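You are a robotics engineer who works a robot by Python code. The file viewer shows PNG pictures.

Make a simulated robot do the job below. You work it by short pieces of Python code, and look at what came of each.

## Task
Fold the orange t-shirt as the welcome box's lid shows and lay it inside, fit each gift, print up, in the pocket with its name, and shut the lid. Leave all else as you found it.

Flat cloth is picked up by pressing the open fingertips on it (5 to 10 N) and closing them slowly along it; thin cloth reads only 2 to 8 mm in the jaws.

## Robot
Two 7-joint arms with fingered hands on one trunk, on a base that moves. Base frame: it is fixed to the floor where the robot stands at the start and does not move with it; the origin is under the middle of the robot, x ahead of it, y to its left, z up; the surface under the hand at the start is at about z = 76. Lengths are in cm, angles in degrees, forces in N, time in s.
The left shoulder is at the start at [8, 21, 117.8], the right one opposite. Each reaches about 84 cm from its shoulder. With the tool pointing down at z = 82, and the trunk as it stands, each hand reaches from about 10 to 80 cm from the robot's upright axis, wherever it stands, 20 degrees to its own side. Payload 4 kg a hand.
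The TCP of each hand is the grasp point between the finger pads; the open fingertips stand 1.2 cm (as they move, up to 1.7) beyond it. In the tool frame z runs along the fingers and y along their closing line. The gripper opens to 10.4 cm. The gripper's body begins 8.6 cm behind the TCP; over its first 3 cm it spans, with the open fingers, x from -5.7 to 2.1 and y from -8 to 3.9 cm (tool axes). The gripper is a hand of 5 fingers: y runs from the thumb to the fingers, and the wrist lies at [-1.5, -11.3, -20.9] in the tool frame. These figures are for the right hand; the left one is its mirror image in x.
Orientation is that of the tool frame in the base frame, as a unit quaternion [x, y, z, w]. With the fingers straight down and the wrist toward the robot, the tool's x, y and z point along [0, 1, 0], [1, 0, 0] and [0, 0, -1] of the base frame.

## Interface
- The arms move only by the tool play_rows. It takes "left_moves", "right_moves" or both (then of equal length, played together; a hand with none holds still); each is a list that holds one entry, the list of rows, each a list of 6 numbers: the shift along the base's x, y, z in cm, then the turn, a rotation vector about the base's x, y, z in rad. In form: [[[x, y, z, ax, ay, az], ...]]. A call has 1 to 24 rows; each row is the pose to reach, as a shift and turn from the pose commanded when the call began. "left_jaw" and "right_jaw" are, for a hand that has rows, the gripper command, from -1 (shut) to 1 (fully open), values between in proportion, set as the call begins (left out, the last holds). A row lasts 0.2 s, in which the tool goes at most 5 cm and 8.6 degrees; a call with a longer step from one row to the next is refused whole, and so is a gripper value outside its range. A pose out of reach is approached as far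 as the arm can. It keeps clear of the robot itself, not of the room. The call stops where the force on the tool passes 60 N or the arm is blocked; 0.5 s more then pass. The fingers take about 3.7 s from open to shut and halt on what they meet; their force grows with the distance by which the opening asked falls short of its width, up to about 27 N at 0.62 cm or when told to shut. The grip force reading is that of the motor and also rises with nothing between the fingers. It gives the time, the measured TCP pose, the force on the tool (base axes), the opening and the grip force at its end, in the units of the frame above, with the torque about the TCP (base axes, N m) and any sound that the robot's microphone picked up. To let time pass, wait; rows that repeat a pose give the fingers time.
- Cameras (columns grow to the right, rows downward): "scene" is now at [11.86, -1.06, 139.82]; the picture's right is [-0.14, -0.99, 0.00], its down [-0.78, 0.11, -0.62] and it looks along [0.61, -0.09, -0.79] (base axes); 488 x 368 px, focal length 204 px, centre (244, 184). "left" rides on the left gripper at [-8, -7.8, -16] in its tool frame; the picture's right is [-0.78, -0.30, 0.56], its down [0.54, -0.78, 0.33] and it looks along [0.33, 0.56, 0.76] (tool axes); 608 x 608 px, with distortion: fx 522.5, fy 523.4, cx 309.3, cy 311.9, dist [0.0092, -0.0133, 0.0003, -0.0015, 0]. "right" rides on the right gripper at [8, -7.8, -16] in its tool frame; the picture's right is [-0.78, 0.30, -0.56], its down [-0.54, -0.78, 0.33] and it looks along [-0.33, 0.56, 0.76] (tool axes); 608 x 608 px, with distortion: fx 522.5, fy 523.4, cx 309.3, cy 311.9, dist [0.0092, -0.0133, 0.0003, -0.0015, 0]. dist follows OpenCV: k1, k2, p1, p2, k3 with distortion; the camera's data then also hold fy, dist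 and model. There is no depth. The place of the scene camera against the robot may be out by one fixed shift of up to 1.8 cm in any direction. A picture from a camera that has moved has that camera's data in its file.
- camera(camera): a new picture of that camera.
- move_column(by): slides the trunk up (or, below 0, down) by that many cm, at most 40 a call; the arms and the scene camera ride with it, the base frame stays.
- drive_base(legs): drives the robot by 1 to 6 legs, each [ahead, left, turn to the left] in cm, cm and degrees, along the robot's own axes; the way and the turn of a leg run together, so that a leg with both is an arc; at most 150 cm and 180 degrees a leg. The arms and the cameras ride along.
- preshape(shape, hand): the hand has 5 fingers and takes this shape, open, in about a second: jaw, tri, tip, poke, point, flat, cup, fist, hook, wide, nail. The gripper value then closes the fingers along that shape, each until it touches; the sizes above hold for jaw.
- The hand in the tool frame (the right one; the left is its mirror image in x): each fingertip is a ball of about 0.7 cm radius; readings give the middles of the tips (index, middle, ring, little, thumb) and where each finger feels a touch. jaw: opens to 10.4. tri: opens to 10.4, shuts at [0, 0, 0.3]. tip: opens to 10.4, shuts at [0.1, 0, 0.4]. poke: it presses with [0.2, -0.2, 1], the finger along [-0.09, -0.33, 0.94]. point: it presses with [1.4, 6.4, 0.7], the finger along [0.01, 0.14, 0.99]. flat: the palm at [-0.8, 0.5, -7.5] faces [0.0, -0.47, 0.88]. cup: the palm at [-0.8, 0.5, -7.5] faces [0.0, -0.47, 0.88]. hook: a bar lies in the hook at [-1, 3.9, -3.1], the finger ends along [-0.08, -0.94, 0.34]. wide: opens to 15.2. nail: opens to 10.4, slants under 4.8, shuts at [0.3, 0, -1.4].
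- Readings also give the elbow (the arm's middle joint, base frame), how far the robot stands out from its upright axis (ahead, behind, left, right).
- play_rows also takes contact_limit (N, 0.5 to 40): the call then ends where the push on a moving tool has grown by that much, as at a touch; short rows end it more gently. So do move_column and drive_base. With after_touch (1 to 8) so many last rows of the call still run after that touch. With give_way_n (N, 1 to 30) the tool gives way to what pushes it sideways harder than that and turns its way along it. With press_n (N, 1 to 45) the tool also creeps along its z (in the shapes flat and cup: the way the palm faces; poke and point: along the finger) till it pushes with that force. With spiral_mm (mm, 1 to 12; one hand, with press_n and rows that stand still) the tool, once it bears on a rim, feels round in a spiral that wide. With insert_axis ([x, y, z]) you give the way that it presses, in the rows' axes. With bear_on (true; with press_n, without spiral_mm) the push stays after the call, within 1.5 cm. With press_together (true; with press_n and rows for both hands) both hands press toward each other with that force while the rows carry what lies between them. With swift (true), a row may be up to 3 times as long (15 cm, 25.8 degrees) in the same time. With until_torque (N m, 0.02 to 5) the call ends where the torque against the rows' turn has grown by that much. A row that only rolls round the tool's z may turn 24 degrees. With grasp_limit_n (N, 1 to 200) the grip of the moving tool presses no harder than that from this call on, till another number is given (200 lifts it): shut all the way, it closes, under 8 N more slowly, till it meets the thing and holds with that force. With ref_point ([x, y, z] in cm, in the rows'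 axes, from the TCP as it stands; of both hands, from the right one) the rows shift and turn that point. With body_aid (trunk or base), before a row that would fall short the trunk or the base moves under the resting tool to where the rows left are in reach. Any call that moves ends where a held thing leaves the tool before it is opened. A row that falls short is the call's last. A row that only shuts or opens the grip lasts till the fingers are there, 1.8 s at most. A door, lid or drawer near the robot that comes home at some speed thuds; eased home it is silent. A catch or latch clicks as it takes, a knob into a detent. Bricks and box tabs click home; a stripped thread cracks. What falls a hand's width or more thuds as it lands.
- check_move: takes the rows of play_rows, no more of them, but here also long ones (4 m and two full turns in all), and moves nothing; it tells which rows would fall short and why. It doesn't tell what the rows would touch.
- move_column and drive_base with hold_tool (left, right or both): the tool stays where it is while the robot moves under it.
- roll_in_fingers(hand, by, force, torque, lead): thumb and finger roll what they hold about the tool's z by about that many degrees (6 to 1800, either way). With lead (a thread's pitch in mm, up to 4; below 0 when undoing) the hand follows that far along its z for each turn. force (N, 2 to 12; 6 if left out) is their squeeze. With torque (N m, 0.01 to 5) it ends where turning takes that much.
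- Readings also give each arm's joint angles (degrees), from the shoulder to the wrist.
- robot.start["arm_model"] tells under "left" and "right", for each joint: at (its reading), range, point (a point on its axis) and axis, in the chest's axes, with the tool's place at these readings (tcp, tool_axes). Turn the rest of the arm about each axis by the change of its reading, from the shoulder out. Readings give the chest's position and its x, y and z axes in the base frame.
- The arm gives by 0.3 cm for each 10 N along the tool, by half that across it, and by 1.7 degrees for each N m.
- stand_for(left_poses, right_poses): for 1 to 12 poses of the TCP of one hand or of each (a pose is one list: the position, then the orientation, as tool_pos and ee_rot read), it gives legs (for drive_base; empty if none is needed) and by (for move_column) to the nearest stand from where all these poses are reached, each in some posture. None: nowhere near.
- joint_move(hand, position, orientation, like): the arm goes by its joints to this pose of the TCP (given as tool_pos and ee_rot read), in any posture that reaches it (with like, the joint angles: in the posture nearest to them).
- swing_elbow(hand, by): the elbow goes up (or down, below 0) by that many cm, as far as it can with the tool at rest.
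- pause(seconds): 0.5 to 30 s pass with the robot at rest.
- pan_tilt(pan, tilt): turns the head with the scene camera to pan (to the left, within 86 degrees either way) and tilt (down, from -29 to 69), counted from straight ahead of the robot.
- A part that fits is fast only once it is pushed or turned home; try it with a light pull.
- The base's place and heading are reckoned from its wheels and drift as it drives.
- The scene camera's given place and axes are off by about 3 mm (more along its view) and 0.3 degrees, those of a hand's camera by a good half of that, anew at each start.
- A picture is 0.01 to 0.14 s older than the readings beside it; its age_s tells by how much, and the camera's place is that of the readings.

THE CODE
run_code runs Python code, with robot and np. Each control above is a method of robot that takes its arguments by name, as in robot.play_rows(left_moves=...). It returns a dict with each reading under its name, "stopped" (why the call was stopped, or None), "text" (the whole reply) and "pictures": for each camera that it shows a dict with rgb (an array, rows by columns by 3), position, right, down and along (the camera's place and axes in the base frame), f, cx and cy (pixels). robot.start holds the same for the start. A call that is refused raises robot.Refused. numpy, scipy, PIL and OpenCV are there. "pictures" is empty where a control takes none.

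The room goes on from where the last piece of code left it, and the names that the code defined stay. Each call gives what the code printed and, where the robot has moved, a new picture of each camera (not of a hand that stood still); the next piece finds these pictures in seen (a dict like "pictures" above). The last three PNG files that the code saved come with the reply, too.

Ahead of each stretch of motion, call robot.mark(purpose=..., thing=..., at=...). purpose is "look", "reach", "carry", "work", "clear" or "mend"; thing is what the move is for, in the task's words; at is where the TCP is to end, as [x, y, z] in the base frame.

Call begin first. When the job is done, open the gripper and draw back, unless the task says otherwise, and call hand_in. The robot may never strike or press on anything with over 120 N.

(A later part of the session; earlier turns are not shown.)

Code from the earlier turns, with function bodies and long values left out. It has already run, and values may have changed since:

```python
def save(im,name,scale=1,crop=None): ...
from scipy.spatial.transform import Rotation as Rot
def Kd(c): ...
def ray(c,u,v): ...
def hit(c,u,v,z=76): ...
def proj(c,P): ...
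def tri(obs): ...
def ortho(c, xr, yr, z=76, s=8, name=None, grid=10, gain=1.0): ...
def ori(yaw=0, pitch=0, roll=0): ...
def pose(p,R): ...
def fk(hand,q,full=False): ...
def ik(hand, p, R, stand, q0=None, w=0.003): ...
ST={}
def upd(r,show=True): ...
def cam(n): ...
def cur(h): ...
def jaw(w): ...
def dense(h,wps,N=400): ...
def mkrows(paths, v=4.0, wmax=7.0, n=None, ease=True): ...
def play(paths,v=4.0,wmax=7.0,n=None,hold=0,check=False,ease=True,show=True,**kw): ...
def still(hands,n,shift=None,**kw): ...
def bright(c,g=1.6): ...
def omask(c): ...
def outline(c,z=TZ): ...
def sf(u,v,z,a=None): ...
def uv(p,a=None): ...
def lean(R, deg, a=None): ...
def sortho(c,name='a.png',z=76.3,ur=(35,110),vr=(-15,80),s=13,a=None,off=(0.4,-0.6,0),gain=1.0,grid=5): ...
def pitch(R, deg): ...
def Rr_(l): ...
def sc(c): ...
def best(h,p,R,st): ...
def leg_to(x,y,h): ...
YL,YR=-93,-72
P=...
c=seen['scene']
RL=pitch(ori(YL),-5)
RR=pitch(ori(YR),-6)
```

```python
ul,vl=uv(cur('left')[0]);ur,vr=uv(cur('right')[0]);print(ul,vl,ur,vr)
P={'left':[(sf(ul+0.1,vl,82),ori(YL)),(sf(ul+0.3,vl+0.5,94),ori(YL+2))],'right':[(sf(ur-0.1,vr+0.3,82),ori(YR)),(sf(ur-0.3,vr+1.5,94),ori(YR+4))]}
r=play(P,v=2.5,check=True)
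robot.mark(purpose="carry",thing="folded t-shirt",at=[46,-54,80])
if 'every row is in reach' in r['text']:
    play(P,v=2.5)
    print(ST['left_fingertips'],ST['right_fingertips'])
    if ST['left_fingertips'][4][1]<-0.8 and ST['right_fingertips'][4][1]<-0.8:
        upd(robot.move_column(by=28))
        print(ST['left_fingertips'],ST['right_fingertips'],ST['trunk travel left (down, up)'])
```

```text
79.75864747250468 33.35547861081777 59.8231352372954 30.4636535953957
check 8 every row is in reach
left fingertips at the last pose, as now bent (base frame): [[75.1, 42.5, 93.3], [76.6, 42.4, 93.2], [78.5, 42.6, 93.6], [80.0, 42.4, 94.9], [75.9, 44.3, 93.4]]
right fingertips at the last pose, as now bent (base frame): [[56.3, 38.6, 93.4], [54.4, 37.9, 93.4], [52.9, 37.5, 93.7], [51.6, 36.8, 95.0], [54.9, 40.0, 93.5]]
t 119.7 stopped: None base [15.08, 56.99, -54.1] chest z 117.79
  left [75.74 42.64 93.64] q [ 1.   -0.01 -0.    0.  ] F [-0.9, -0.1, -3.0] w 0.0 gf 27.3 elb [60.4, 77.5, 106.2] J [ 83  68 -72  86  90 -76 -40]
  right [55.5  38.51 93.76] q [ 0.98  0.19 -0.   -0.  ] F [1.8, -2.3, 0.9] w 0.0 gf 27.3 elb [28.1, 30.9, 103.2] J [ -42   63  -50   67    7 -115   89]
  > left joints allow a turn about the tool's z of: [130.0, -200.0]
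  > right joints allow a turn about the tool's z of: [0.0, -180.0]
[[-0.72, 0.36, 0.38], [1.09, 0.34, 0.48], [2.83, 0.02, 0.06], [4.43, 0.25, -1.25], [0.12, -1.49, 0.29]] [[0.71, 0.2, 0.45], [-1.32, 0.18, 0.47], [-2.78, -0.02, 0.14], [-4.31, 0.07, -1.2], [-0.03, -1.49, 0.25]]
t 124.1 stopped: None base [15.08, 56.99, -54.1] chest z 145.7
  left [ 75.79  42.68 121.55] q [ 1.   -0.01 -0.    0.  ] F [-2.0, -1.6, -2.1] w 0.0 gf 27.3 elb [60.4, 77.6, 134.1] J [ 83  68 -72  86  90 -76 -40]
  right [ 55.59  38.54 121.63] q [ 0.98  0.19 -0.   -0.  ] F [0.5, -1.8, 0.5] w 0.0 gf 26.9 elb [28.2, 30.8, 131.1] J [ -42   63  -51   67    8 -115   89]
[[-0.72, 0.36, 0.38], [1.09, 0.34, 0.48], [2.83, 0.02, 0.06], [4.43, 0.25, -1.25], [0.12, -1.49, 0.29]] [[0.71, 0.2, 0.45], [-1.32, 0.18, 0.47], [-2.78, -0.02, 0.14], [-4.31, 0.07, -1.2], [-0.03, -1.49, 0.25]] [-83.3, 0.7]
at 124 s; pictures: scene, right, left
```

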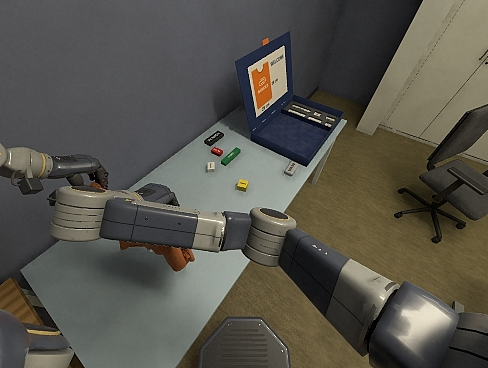

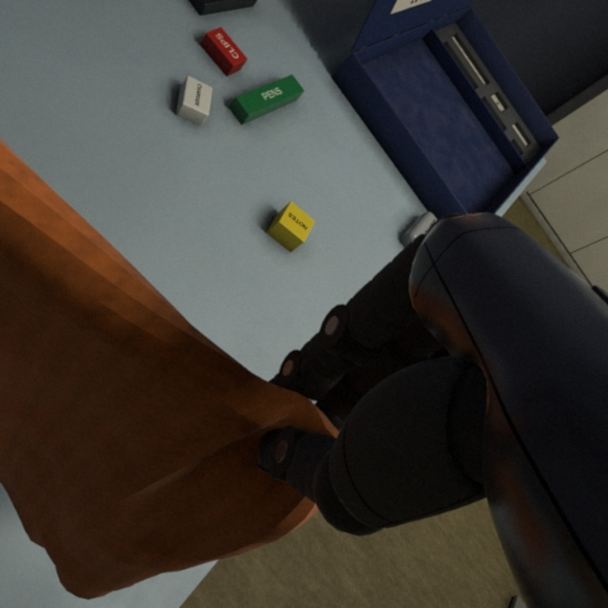

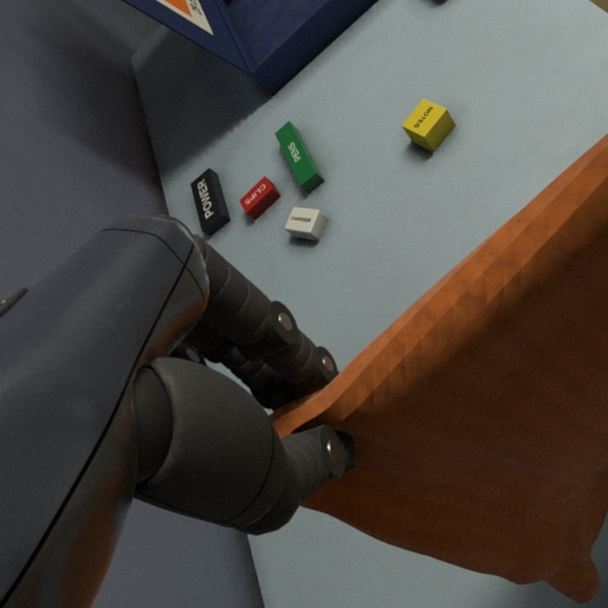

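```python
pl,Rl=cur('left');pr,Rr2=cur('right')
SEP=np.linalg.norm((pl-pr)[:2]);A0=np.degrees(np.arctan2(*(pl-pr)[1::-1]));print(SEP,A0)
dYL=-91-(A0-90);dYR=-68-(A0-90);print(dYL,dYR)
def pair(c,face,pt=0,sep=None):
    # c centre, face = direction the print faces
    s=(sep or SEP)/2;a=np.radians(face+90);d=np.array([np.cos(a),np.sin(a),0])*s
    Rp=Rot.from_rotvec(-np.radians(pt)*d/s)
    return (np.array(c)+d,Rp*ori(face+dYL)),(np.array(c)-d,Rp*ori(face+dYR))
def pairpath(wps):
    W=[pair(*w) for w in wps];return {'left':[w[0] for w in W],'right':[w[1] for w in W]}
x0,y0,h0=ST['robot x, y, heading']
c0=(pl+pr)/2;c1=np.array([x0+56*np.cos(np.radians(h0)),y0+56*np.sin(np.radians(h0)),126.5])
f0=A0-90
P=pairpath([(c0+(c1-c0)*t,f0+(h0-f0)*t) for t in (0.25,0.5,0.75,1)])
r=play(P,v=2.5,check=True)
if 'every row is in reach' in r['text']:
    play(P,v=2.5)
    c=cam('scene');save(bright(c,1.3),'a.png',4,(120,60,380,300))
```

```text
20.619883607818938 11.582404166985917
-12.582404166985924 10.417595833014076
check 16 every row is in reach
left fingertips at the last pose, as now bent (base frame): [[55.7, 17.1, 126.2], [57.3, 17.8, 126.1], [58.8, 18.8, 126.5], [60.2, 19.2, 127.8], [55.7, 19.1, 126.3]]
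right fingertips at the last pose, as now bent (base frame): [[40.1, 6.0, 126.2], [38.8, 4.5, 126.1], [37.6, 3.6, 126.5], [36.6, 2.4, 127.8], [38.4, 6.6, 126.3]]
t 128.9 stopped: None base [15.08, 56.99, -54.1] chest z 145.64
  left [ 56.14  17.56 126.65] q [ 0.98  0.2   0.   -0.  ] F [0.7, -1.4, -4.5] w 0.0 gf 27.0 elb [65.5, 55.0, 140.0] J [ 35  80 -76  96  55 -78  45]
  right [ 39.45   5.54 126.62] q [0.92 0.4  0.   0.  ] F [1.9, 0.3, 1.1] w 0.0 gf 27.3 elb [7.7, 14.8, 127.4] J [ 21  55 -45  96  29 -97  26]
  > left joints allow a turn about the tool's z of: [130.0, -140.0]
  > right joints allow a turn about the tool's z of: [40.0, -130.0]
at 130 s; pictures: scene, right, left, a.png
```

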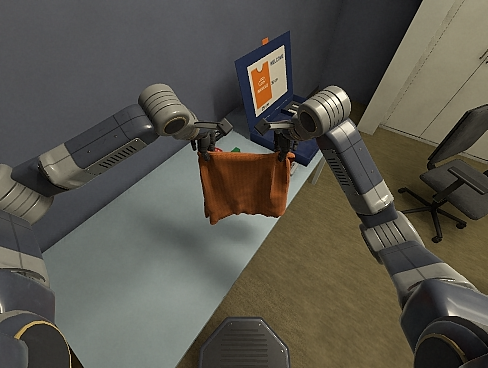

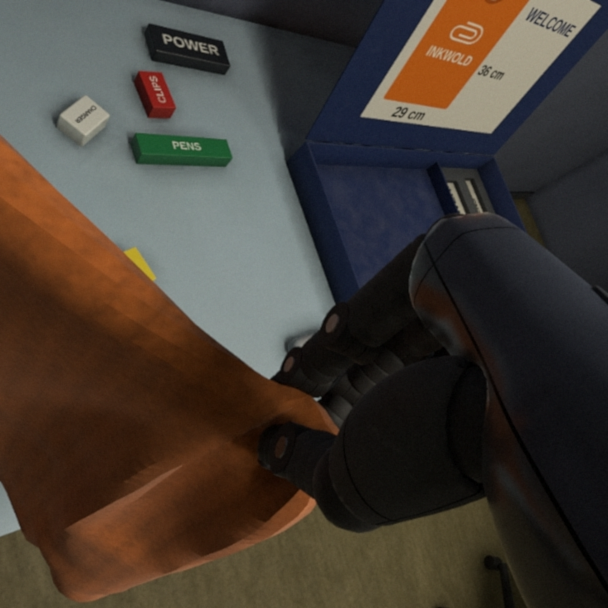

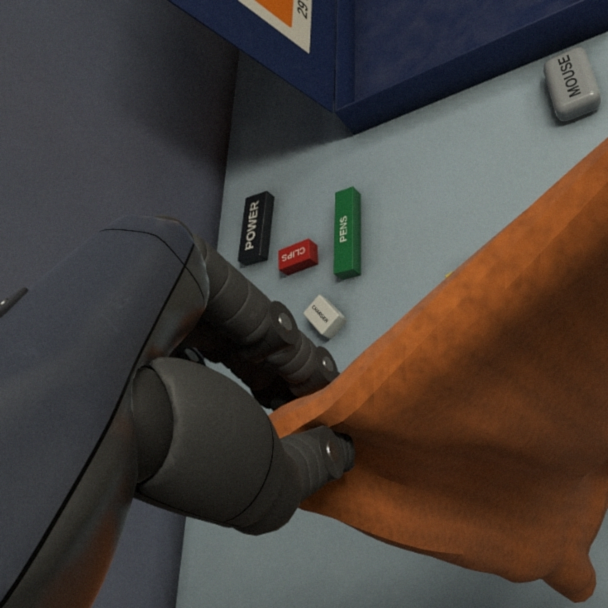

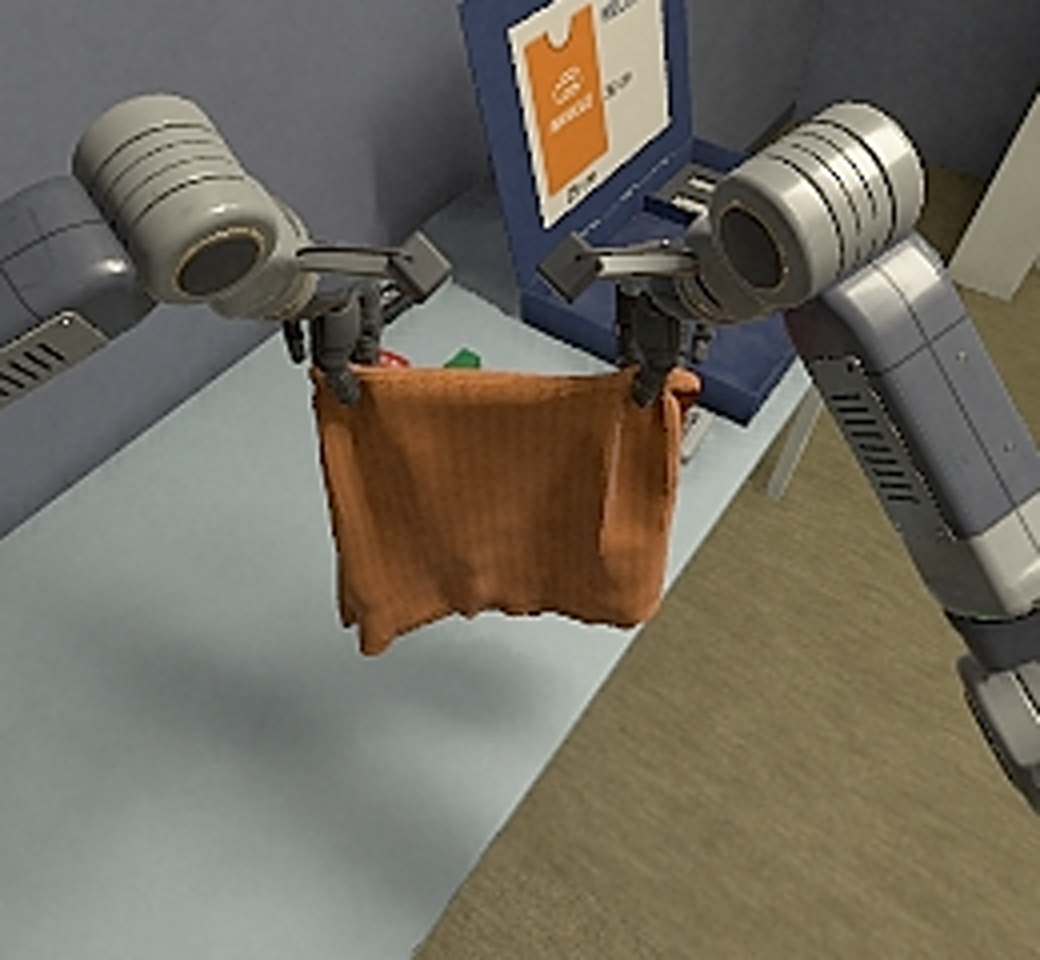

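```python
def hitplane(c,u,v,p0,n):
    r=ray(c,u,v);p=np.array(c['position']);return p+r*((np.array(p0)-p)@n)/(r@n)
n=np.array([np.cos(np.radians(h0)),np.sin(np.radians(h0)),0])
for px in [(212.5,223.75),(280,216.5),(245,213),(199,153),(295,155)]:
    print(px,hitplane(c,*px,c1,n))
ortho(c,(-120,120),(-200,120),z=0,s=3.5,name='a.png',grid=20)
```

```text
(212.5, 223.75) [59.88 20.29 81.31]
(280, 216.5) [35.25  2.46 88.25]
(245, 213) [47.68 11.46 91.29]
(199, 153) [ 58.66  19.4  126.16]
(295, 155) [ 35.87   2.91 125.37]
at 130 s; pictures: a.png
```

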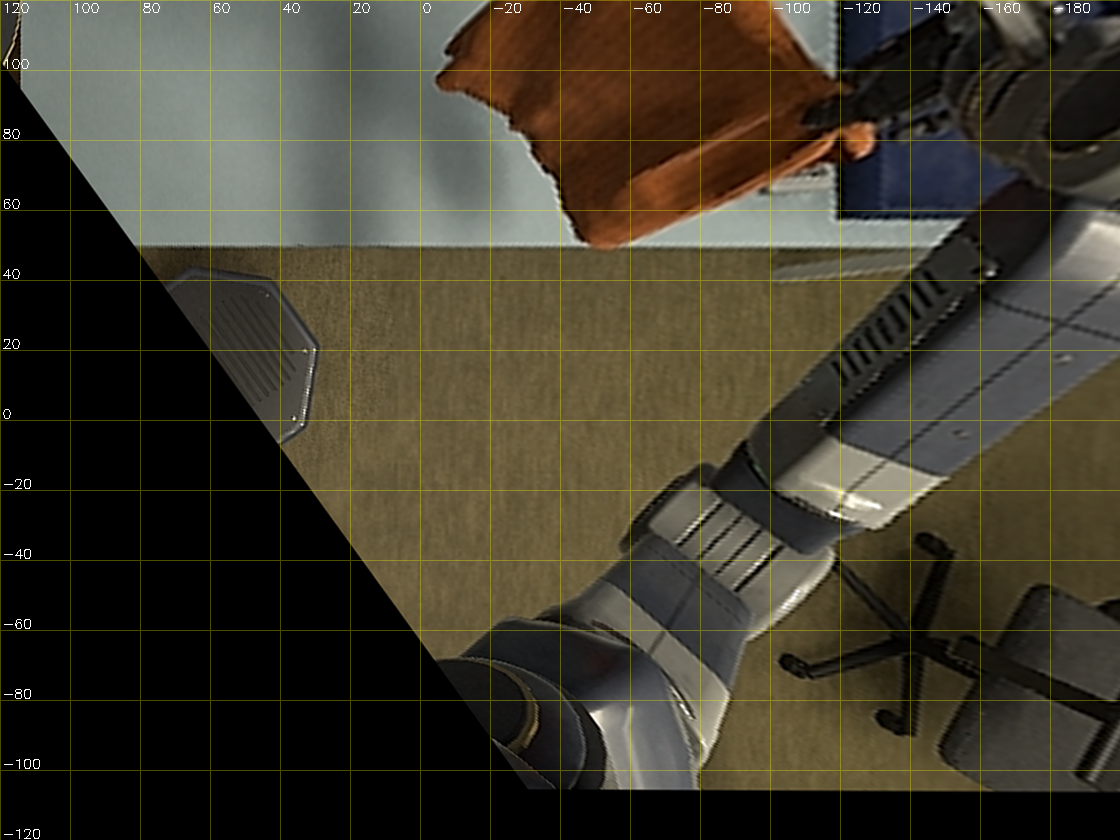

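```python
L=leg_to(8,-64,0);print(L)
upd(robot.drive_base(legs=[L]))
c=cam('scene');save(bright(c,1.3),'a.png',3)
print(ST['left_fingertips'],ST['right_fingertips'])
```

```text
[50.57478274878714, -115.20695119476629, 54.1]
t 136.0 stopped: None base [6.59, -65.44, -1.8] chest z 145.64
  left [ 62.3  -56.98 126.64] q [ 0.79  0.61  0.   -0.  ] F [2.8, -1.4, -3.4] w 0.0 gf 26.9 elb [38.2, -26.6, 140.0] J [ 35  80 -76  96  55 -78  45]
  right [ 61.69 -77.53 126.53] q [ 0.65  0.76  0.   -0.  ] F [0.2, -1.4, 0.7] w 0.0 gf 26.7 elb [35.0, -96.9, 127.3] J [ 21  55 -45  96  29 -97  26]
  > cut short: leg 1
[[-0.72, 0.36, 0.38], [1.1, 0.36, 0.61], [2.86, 0.02, -0.07], [4.43, 0.25, -1.25], [0.16, -1.53, 0.3]] [[0.76, 0.45, 0.47], [-1.3, 0.17, 0.56], [-2.87, -0.14, -0.01], [-4.31, 0.07, -1.2], [0.26, -1.29, 0.32]]
at 137 s; pictures: scene, right, left, a.png
```

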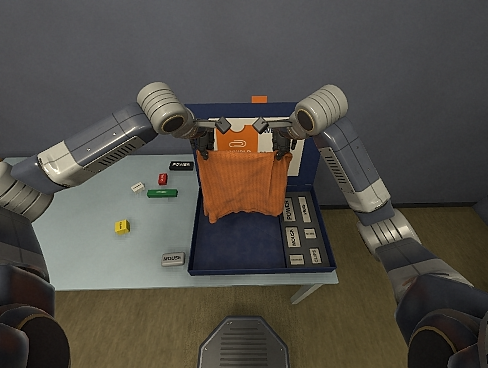

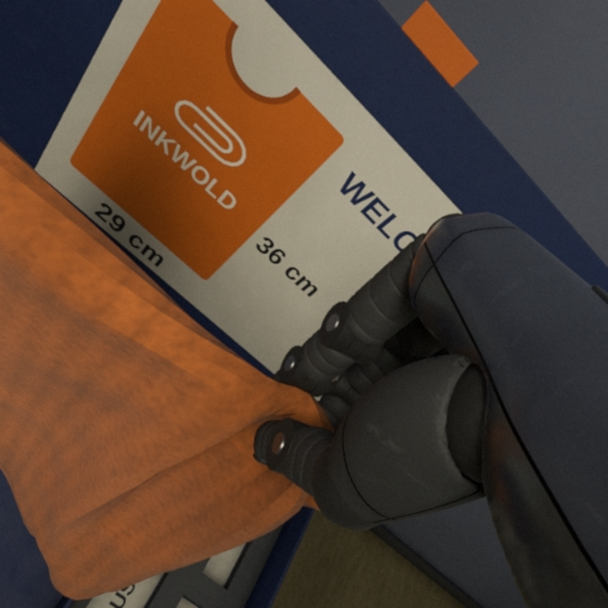

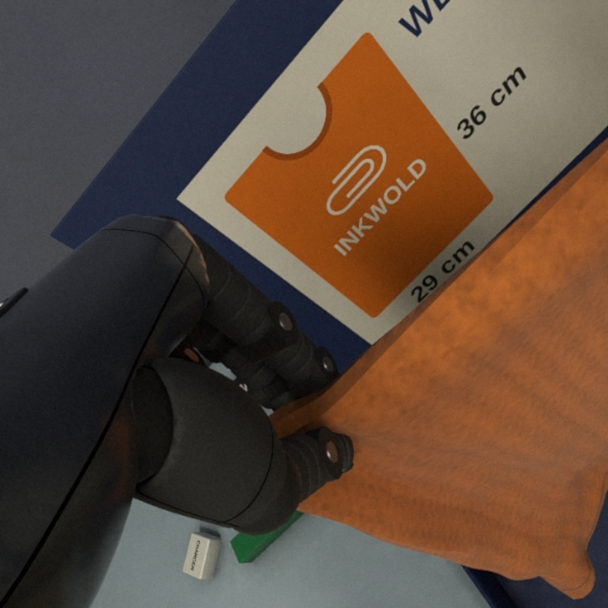

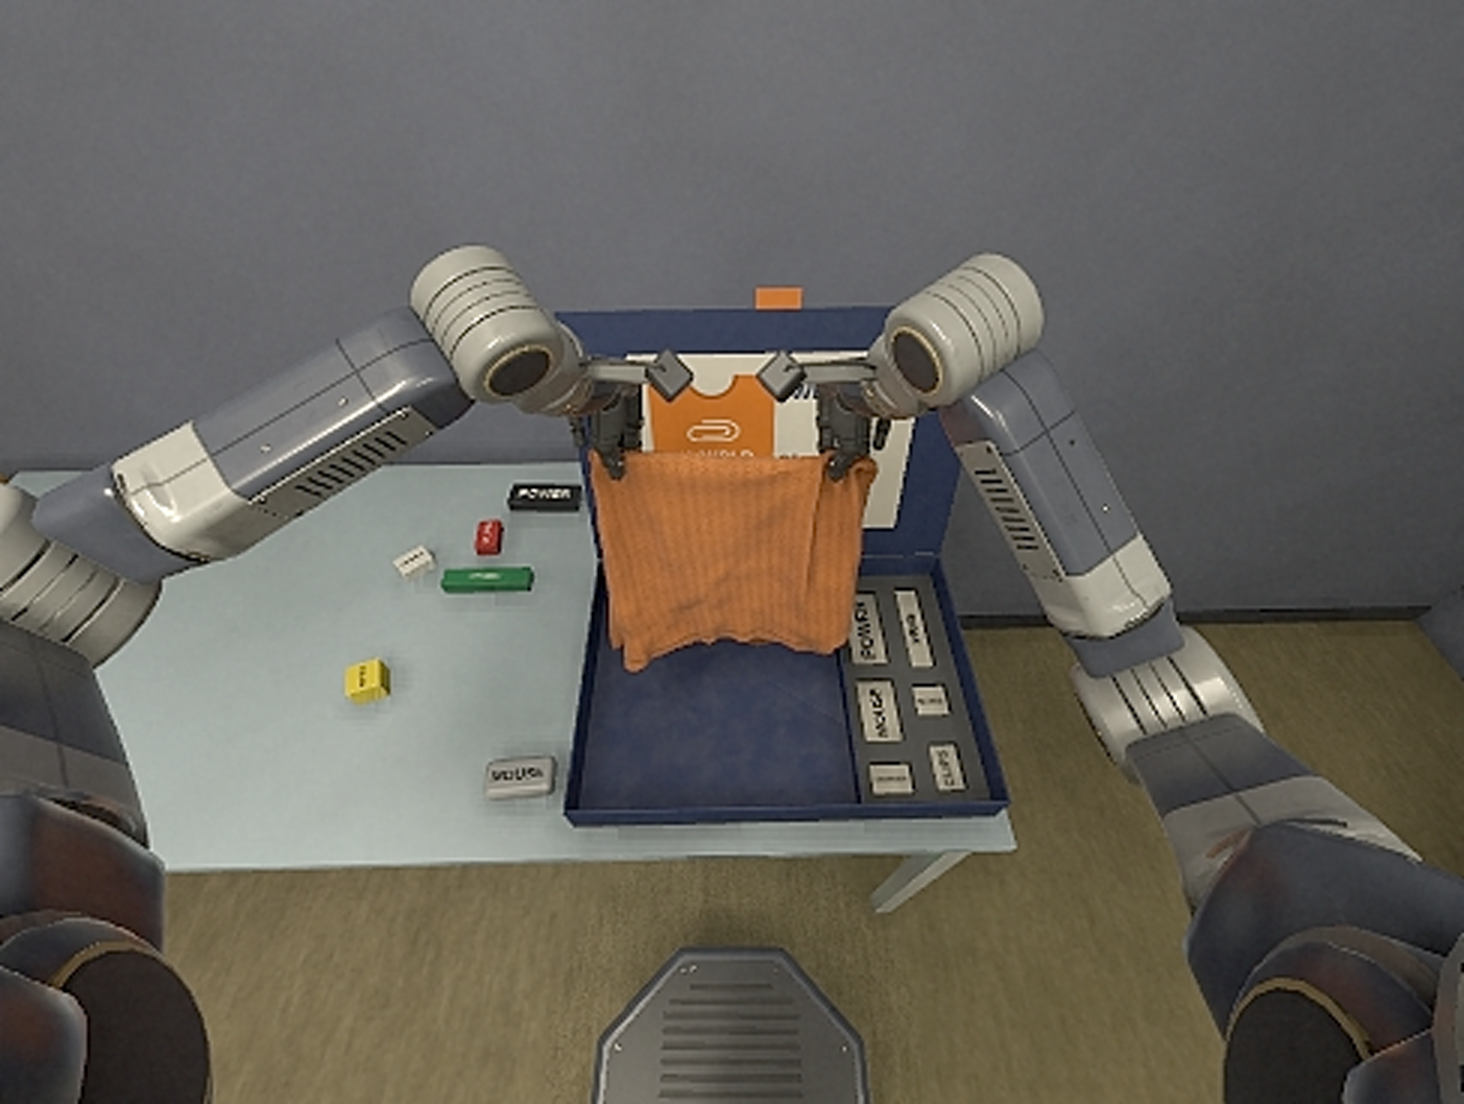

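```python
cl=cam('left');cr=cam('right');cB=c;clB=cl;crB=cr
ortho(c,(30,95),(-112,-30),z=82.8,s=14,name='a.png',gain=1.5,grid=5)
ortho(c,(30,95),(-112,-30),z=76.5,s=14,name='b.png',gain=1.5,grid=5)
# lid picture points seen by both hand cameras
for nm,a_,b_ in [('collarL',(263,149),(236,26)),('collarR',(319,85),(297,88)),('topR',(368,31),(344,139)),('botR',(494,198),(207,281)),('botL',(376,319),(69,162))]:
    P_,e=tri([(cl,*a_),(cr,*b_)]);print(nm,P_,np.round(e,2),proj(c,P_)*3)
```

```text
collarL [ 92.45 -61.24 114.32] [0.09 0.09] [[687.7  371.75]]
collarR [ 90.83 -68.21 115.49] [0.02 0.02] [[736.93 370.88]]
topR [ 90.71 -73.82 115.43] [0. 0.] [[777.01 371.18]]
botR [ 86.06 -74.2   92.35] [0.05 0.05] [[773.14 506.61]]
botL [ 84.62 -56.09  94.28] [0.01 0.01] [[661.85 507.42]]
at 138 s; pictures: a.png, b.png
```

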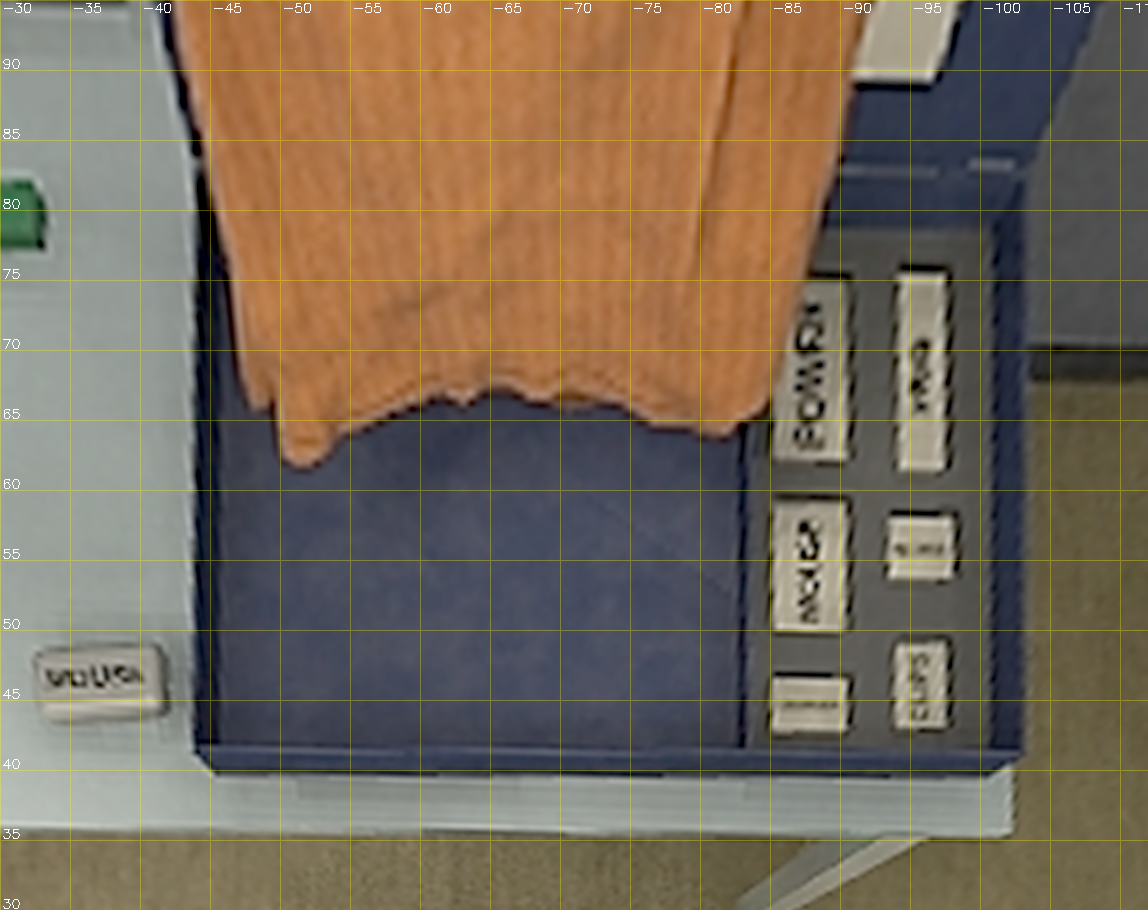

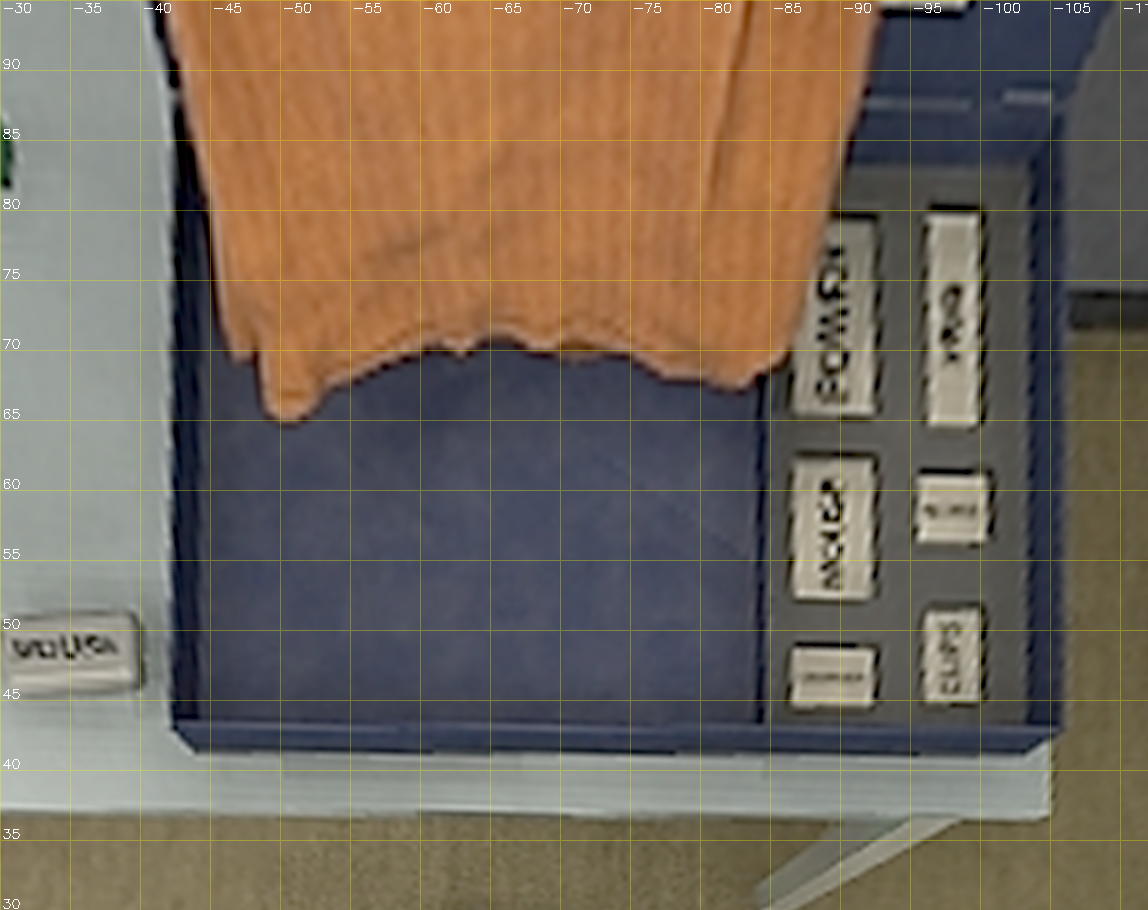

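```python
YC=-63.7
P=pairpath([([72,-65,125.5],-1),([80.5,YC,122],0),([81.5,YC,117],0),([79.5,YC,111],0),([70,YC,101.5],0)])
r=play(P,v=2.3,check=True)
robot.mark(purpose="carry",thing="folded t-shirt, into the box",at=[47.5,-53.4,82])
if 'every row is in reach' in r['text']:
    play(P,v=2.3)
    c=cam('scene');save(bright(c,1.4),'a.png',6,(170,130,350,290))
```

```text
check 21 every row is in reach
left fingertips at the last pose, as now bent (base frame): [[70.0, -53.9, 101.1], [70.4, -52.1, 100.9], [70.5, -50.4, 101.5], [71.0, -49.0, 102.7], [68.5, -52.6, 101.2]]
right fingertips at the last pose, as now bent (base frame): [[70.2, -73.0, 101.1], [70.4, -75.0, 101.1], [70.3, -76.5, 101.6], [70.8, -78.0, 102.8], [68.6, -73.7, 101.3]]
t 143.2 stopped: None base [6.57, -65.4, -1.8] chest z 145.63
  left [ 69.85 -53.14 101.52] q [0.78 0.62 0.   0.  ] F [0.7, -0.8, -3.4] w 0.0 gf 27.0 elb [35.5, -31.0, 128.5] J [ 30  56 -86  61  38 -43  33]
  right [ 69.94 -73.74 101.59] q [0.64 0.77 0.   0.  ] F [1.6, -1.7, 2.8] w 0.0 gf 27.2 elb [32.0, -91.5, 122.5] J [  9  42 -48  55  17 -51  21]
  > left joints allow a turn about the tool's z of: [70.0, -90.0]
  > right joints allow a turn about the tool's z of: [70.0, -60.0]
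at 144 s; pictures: scene, right, left, a.png
```

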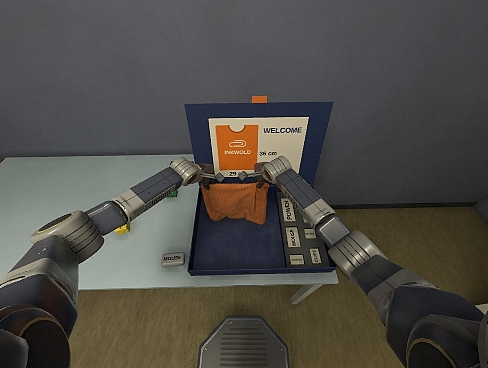

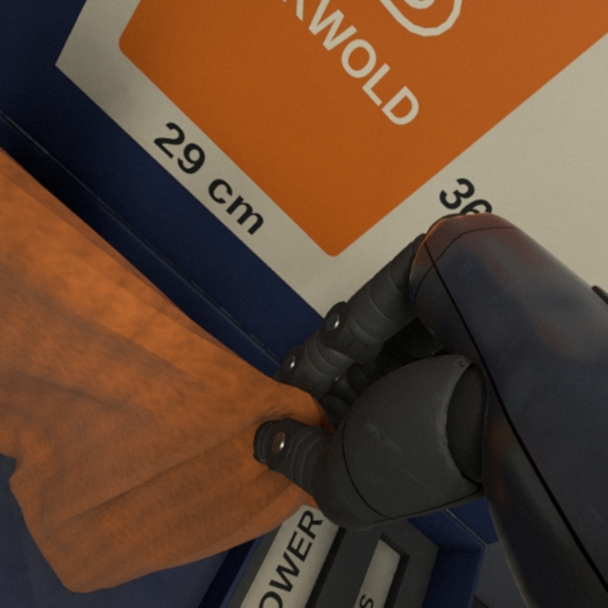

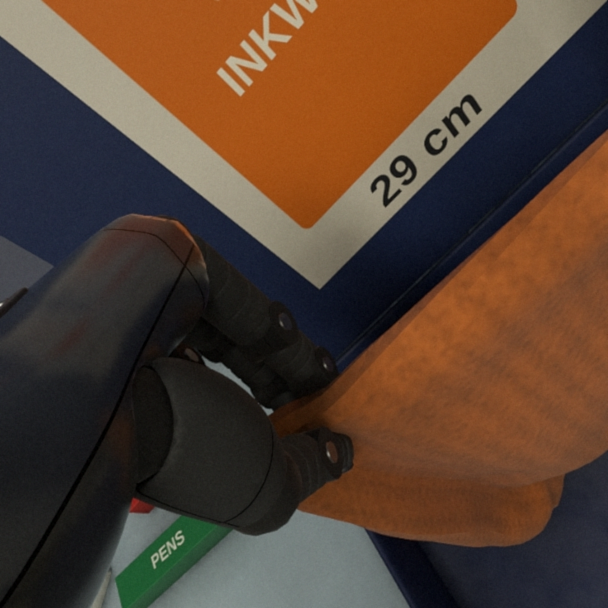

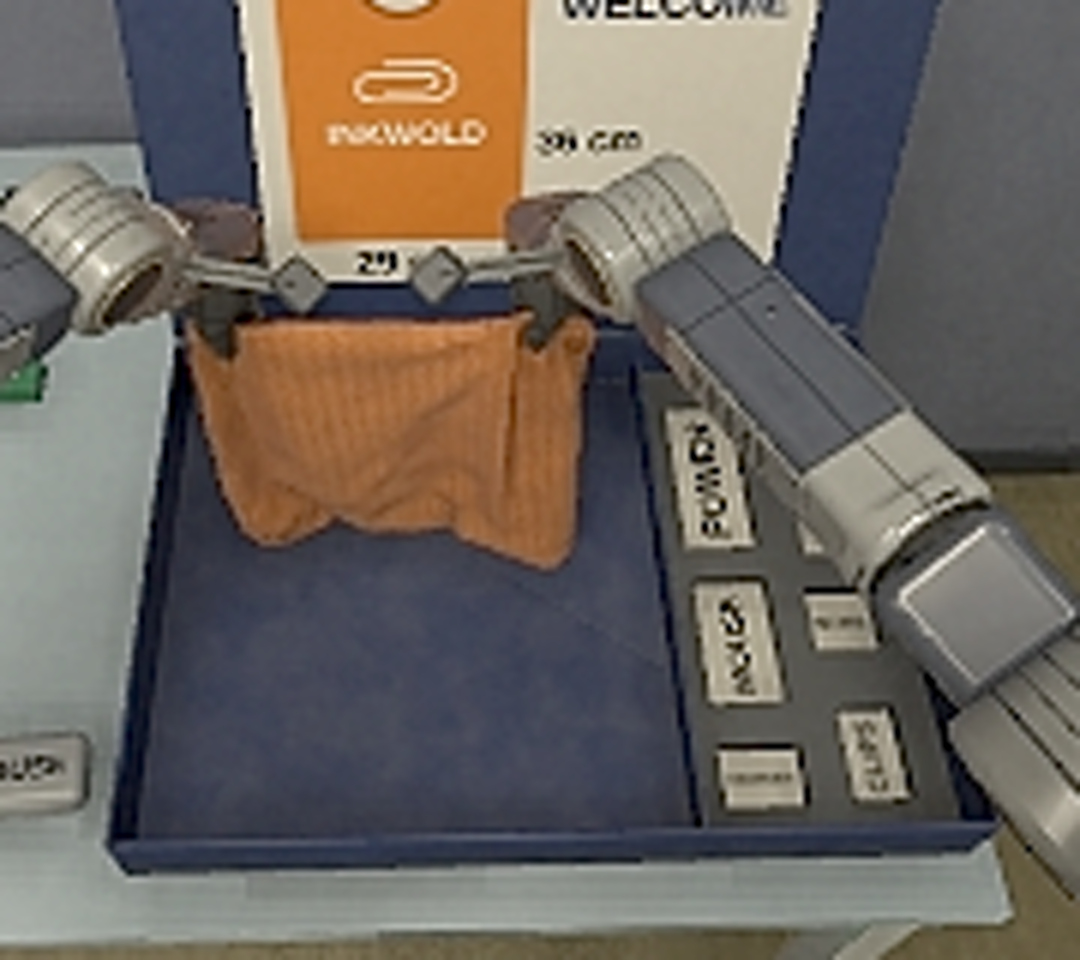

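```python
P=pairpath([([61,YC,95],0,3),([53,YC,87.5],0,10),([48.2,YC,83],0,16)])
r=play(P,v=2.0,check=True)
if 'every row is in reach' in r['text']:
    play(P,v=2.0)
    c=cam('scene');save(bright(c,1.4),'a.png',6,(170,130,350,290))
    ortho(sc(c),(35,90),(-95,-35),z=78.5,s=18,name='b.png',gain=1.4,grid=5)
```

```text
check 16 every row is in reach
left fingertips at the last pose, as now bent (base frame): [[48.5, -54.1, 82.6], [48.9, -52.4, 82.5], [48.8, -50.7, 83.1], [49.0, -49.2, 84.4], [46.9, -52.9, 82.3]]
right fingertips at the last pose, as now bent (base frame): [[48.6, -73.3, 82.6], [48.7, -75.3, 82.6], [48.6, -76.8, 83.1], [48.7, -78.2, 84.4], [47.0, -74.0, 82.3]]
t 147.4 stopped: None base [6.57, -65.4, -1.8] chest z 145.7
  left [ 48.18 -53.37  83.02] q [0.77 0.62 0.11 0.09] F [1.5, -0.4, -2.3] w 0.0 gf 27.0 elb [12.5, -34.4, 117.5] J [  97   17 -140   64  -70  -21   97]
  right [ 48.14 -73.98  82.93] q [0.63 0.76 0.09 0.1 ] F [1.3, -1.7, 1.4] w 0.0 gf 27.5 elb [7.1, -80.5, 117.0] J [ 52 -14 -53  60 -53   0  34]
  > left joints allow a turn about the tool's z of: [310.0, -100.0]
  > right joints allow a turn about the tool's z of: [80.0, 0.0]
at 148 s; pictures: scene, right, left, a.png, b.png
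```

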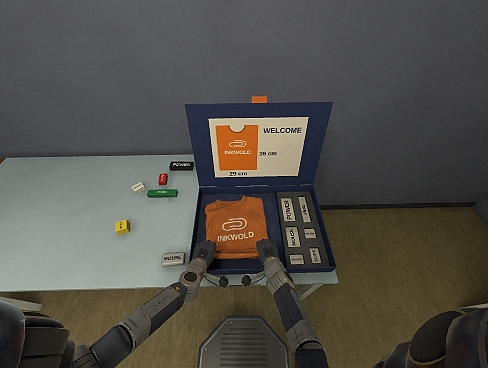

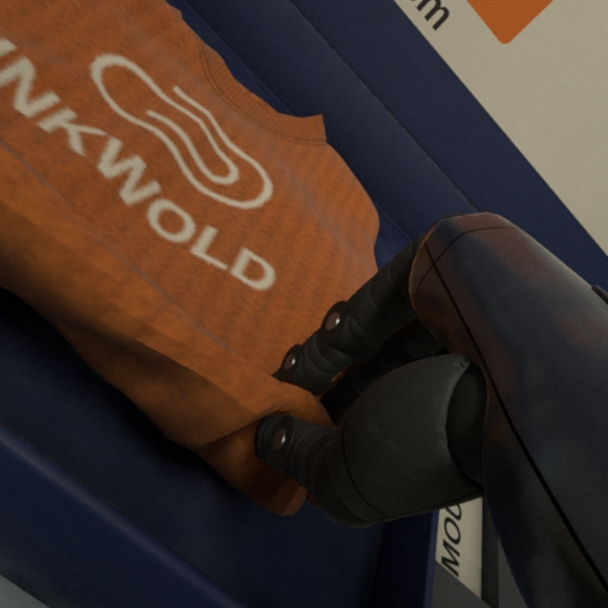

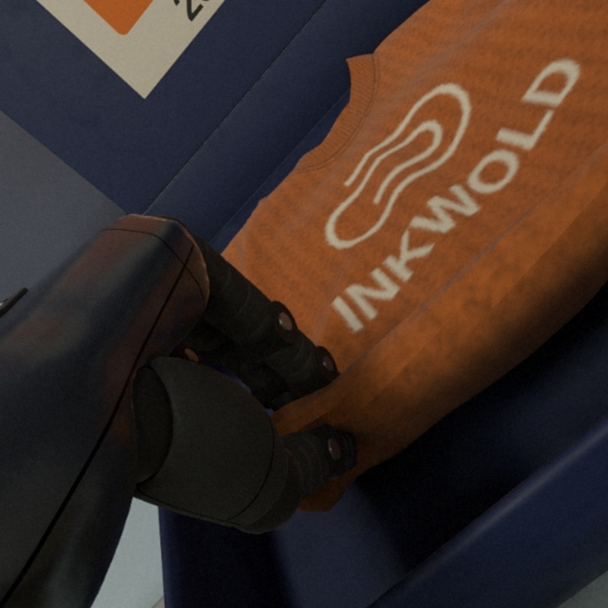

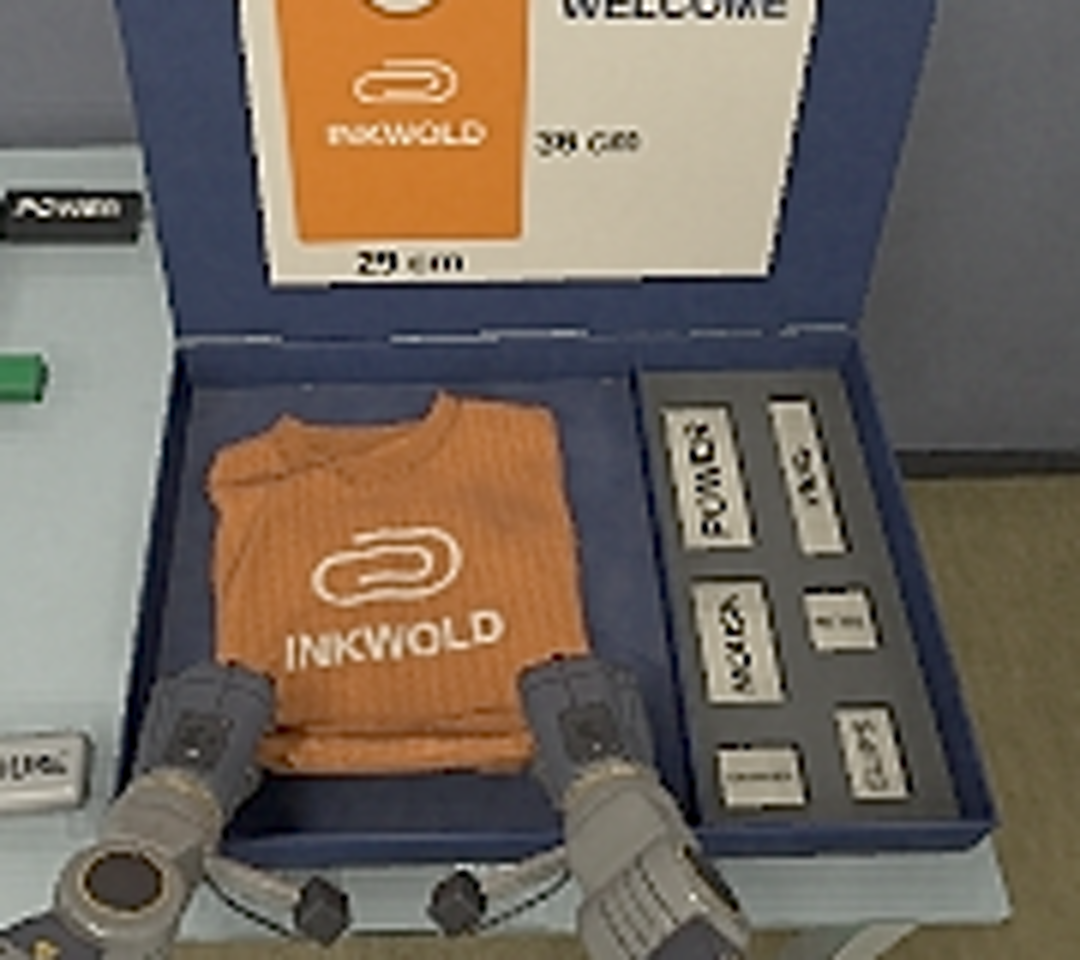

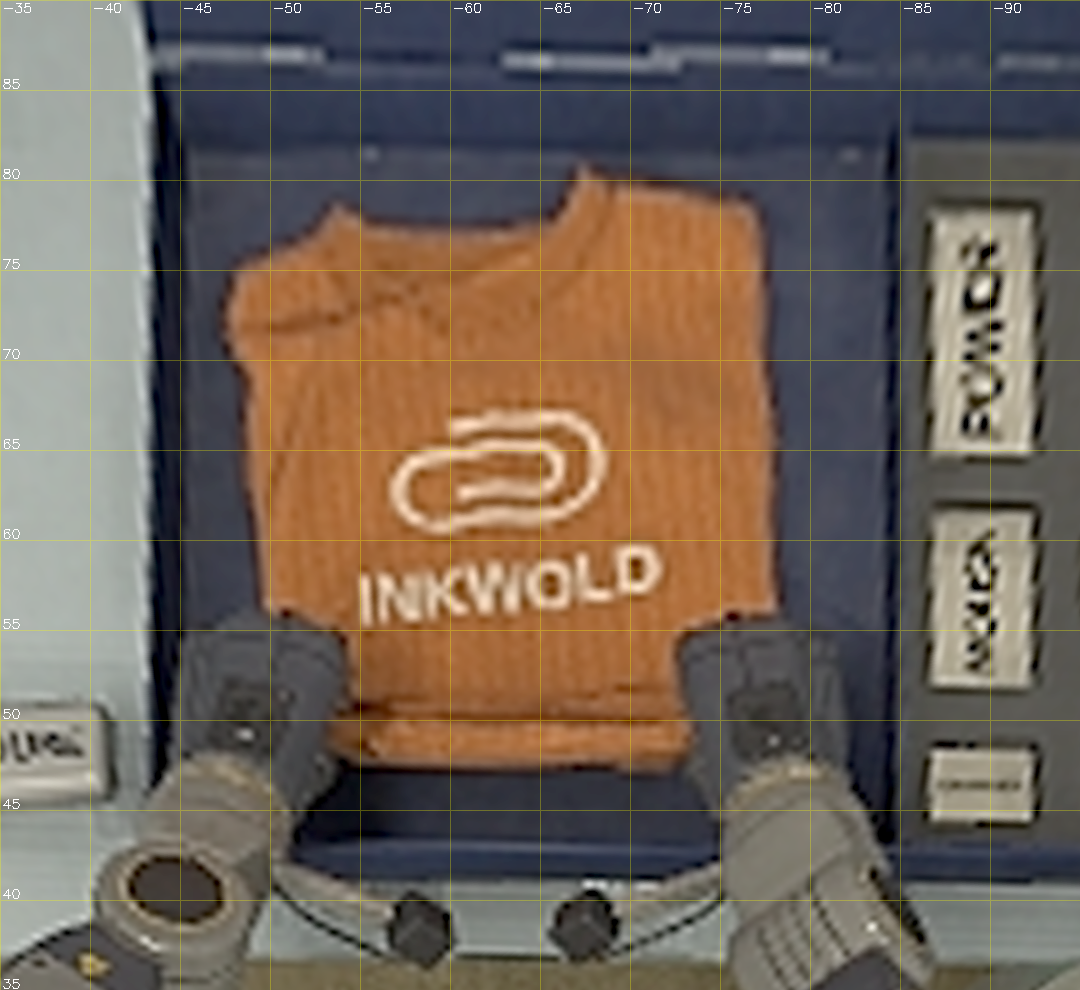

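```python
P=pairpath([([47.2,YC,81.3],0,18)])
play(P,n=3,ease=False,contact_limit=10)
robot.mark(purpose="clear",thing="folded t-shirt",at=[48,-53.4,93])
P=pairpath([([47.4,YC,81.6],0,18),([47.6,YC,82.2],0,18)])
play(P,n=5,ease=False,left_jaw=jaw(3.0),right_jaw=jaw(3.0),show=False)
P=pairpath([([46.8,YC,86.5],0,14,21),([46,YC,94],0,0,26)])
play(P,v=2.0)
c=cam('scene');save(bright(c,1.4),'a.png',6,(170,130,350,290))
ortho(sc(c),(35,90),(-95,-35),z=78.5,s=18,name='b.png',gain=1.4,grid=5)
```

```text
t 149.4 stopped: None base [6.57, -65.4, -1.8] chest z 145.61
  left [ 47.26 -53.44  81.25] q [0.77 0.62 0.12 0.1 ] F [-0.5, -2.0, -1.2] w 0.0 gf 26.7 elb [14.0, -33.8, 117.5] J [  89   18 -140   58  -84  -27  116]
  right [ 47.22 -74.01  81.34] q [0.63 0.76 0.1  0.12] F [1.0, 0.1, 2.5] w 0.0 gf 27.2 elb [7.7, -76.9, 117.7] J [ 65 -20 -53  55 -56  11  25]
  > left joints allow a turn about the tool's z of: [70.0, -100.0]
  > right joints allow a turn about the tool's z of: [80.0, -10.0]
t 153.4 stopped: None base [6.57, -65.4, -1.8] chest z 145.65
  left [ 46.04 -50.66  93.97] q [0.78 0.62 0.   0.  ] F [1.8, 0.4, -4.1] w 3.11 gf 0.1 elb [20.2, -22.9, 125.51] J [  74   45 -133   97   -3  -44   65]
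  right [ 46.15 -76.7   94.01] q [0.64 0.77 0.   0.  ] F [0.4, -1.2, 2.6] w 3.07 gf 0.1 elb [5.8, -86.9, 116.6] J [ -1 -11 -13  94  -4 -46   3]
  > left joints allow a turn about the tool's z of: [50.0, -110.0]
  > right joints allow a turn about the tool's z of: [160.0, -190.0]
at 153 s; pictures: scene, right, left, a.png, b.png
```

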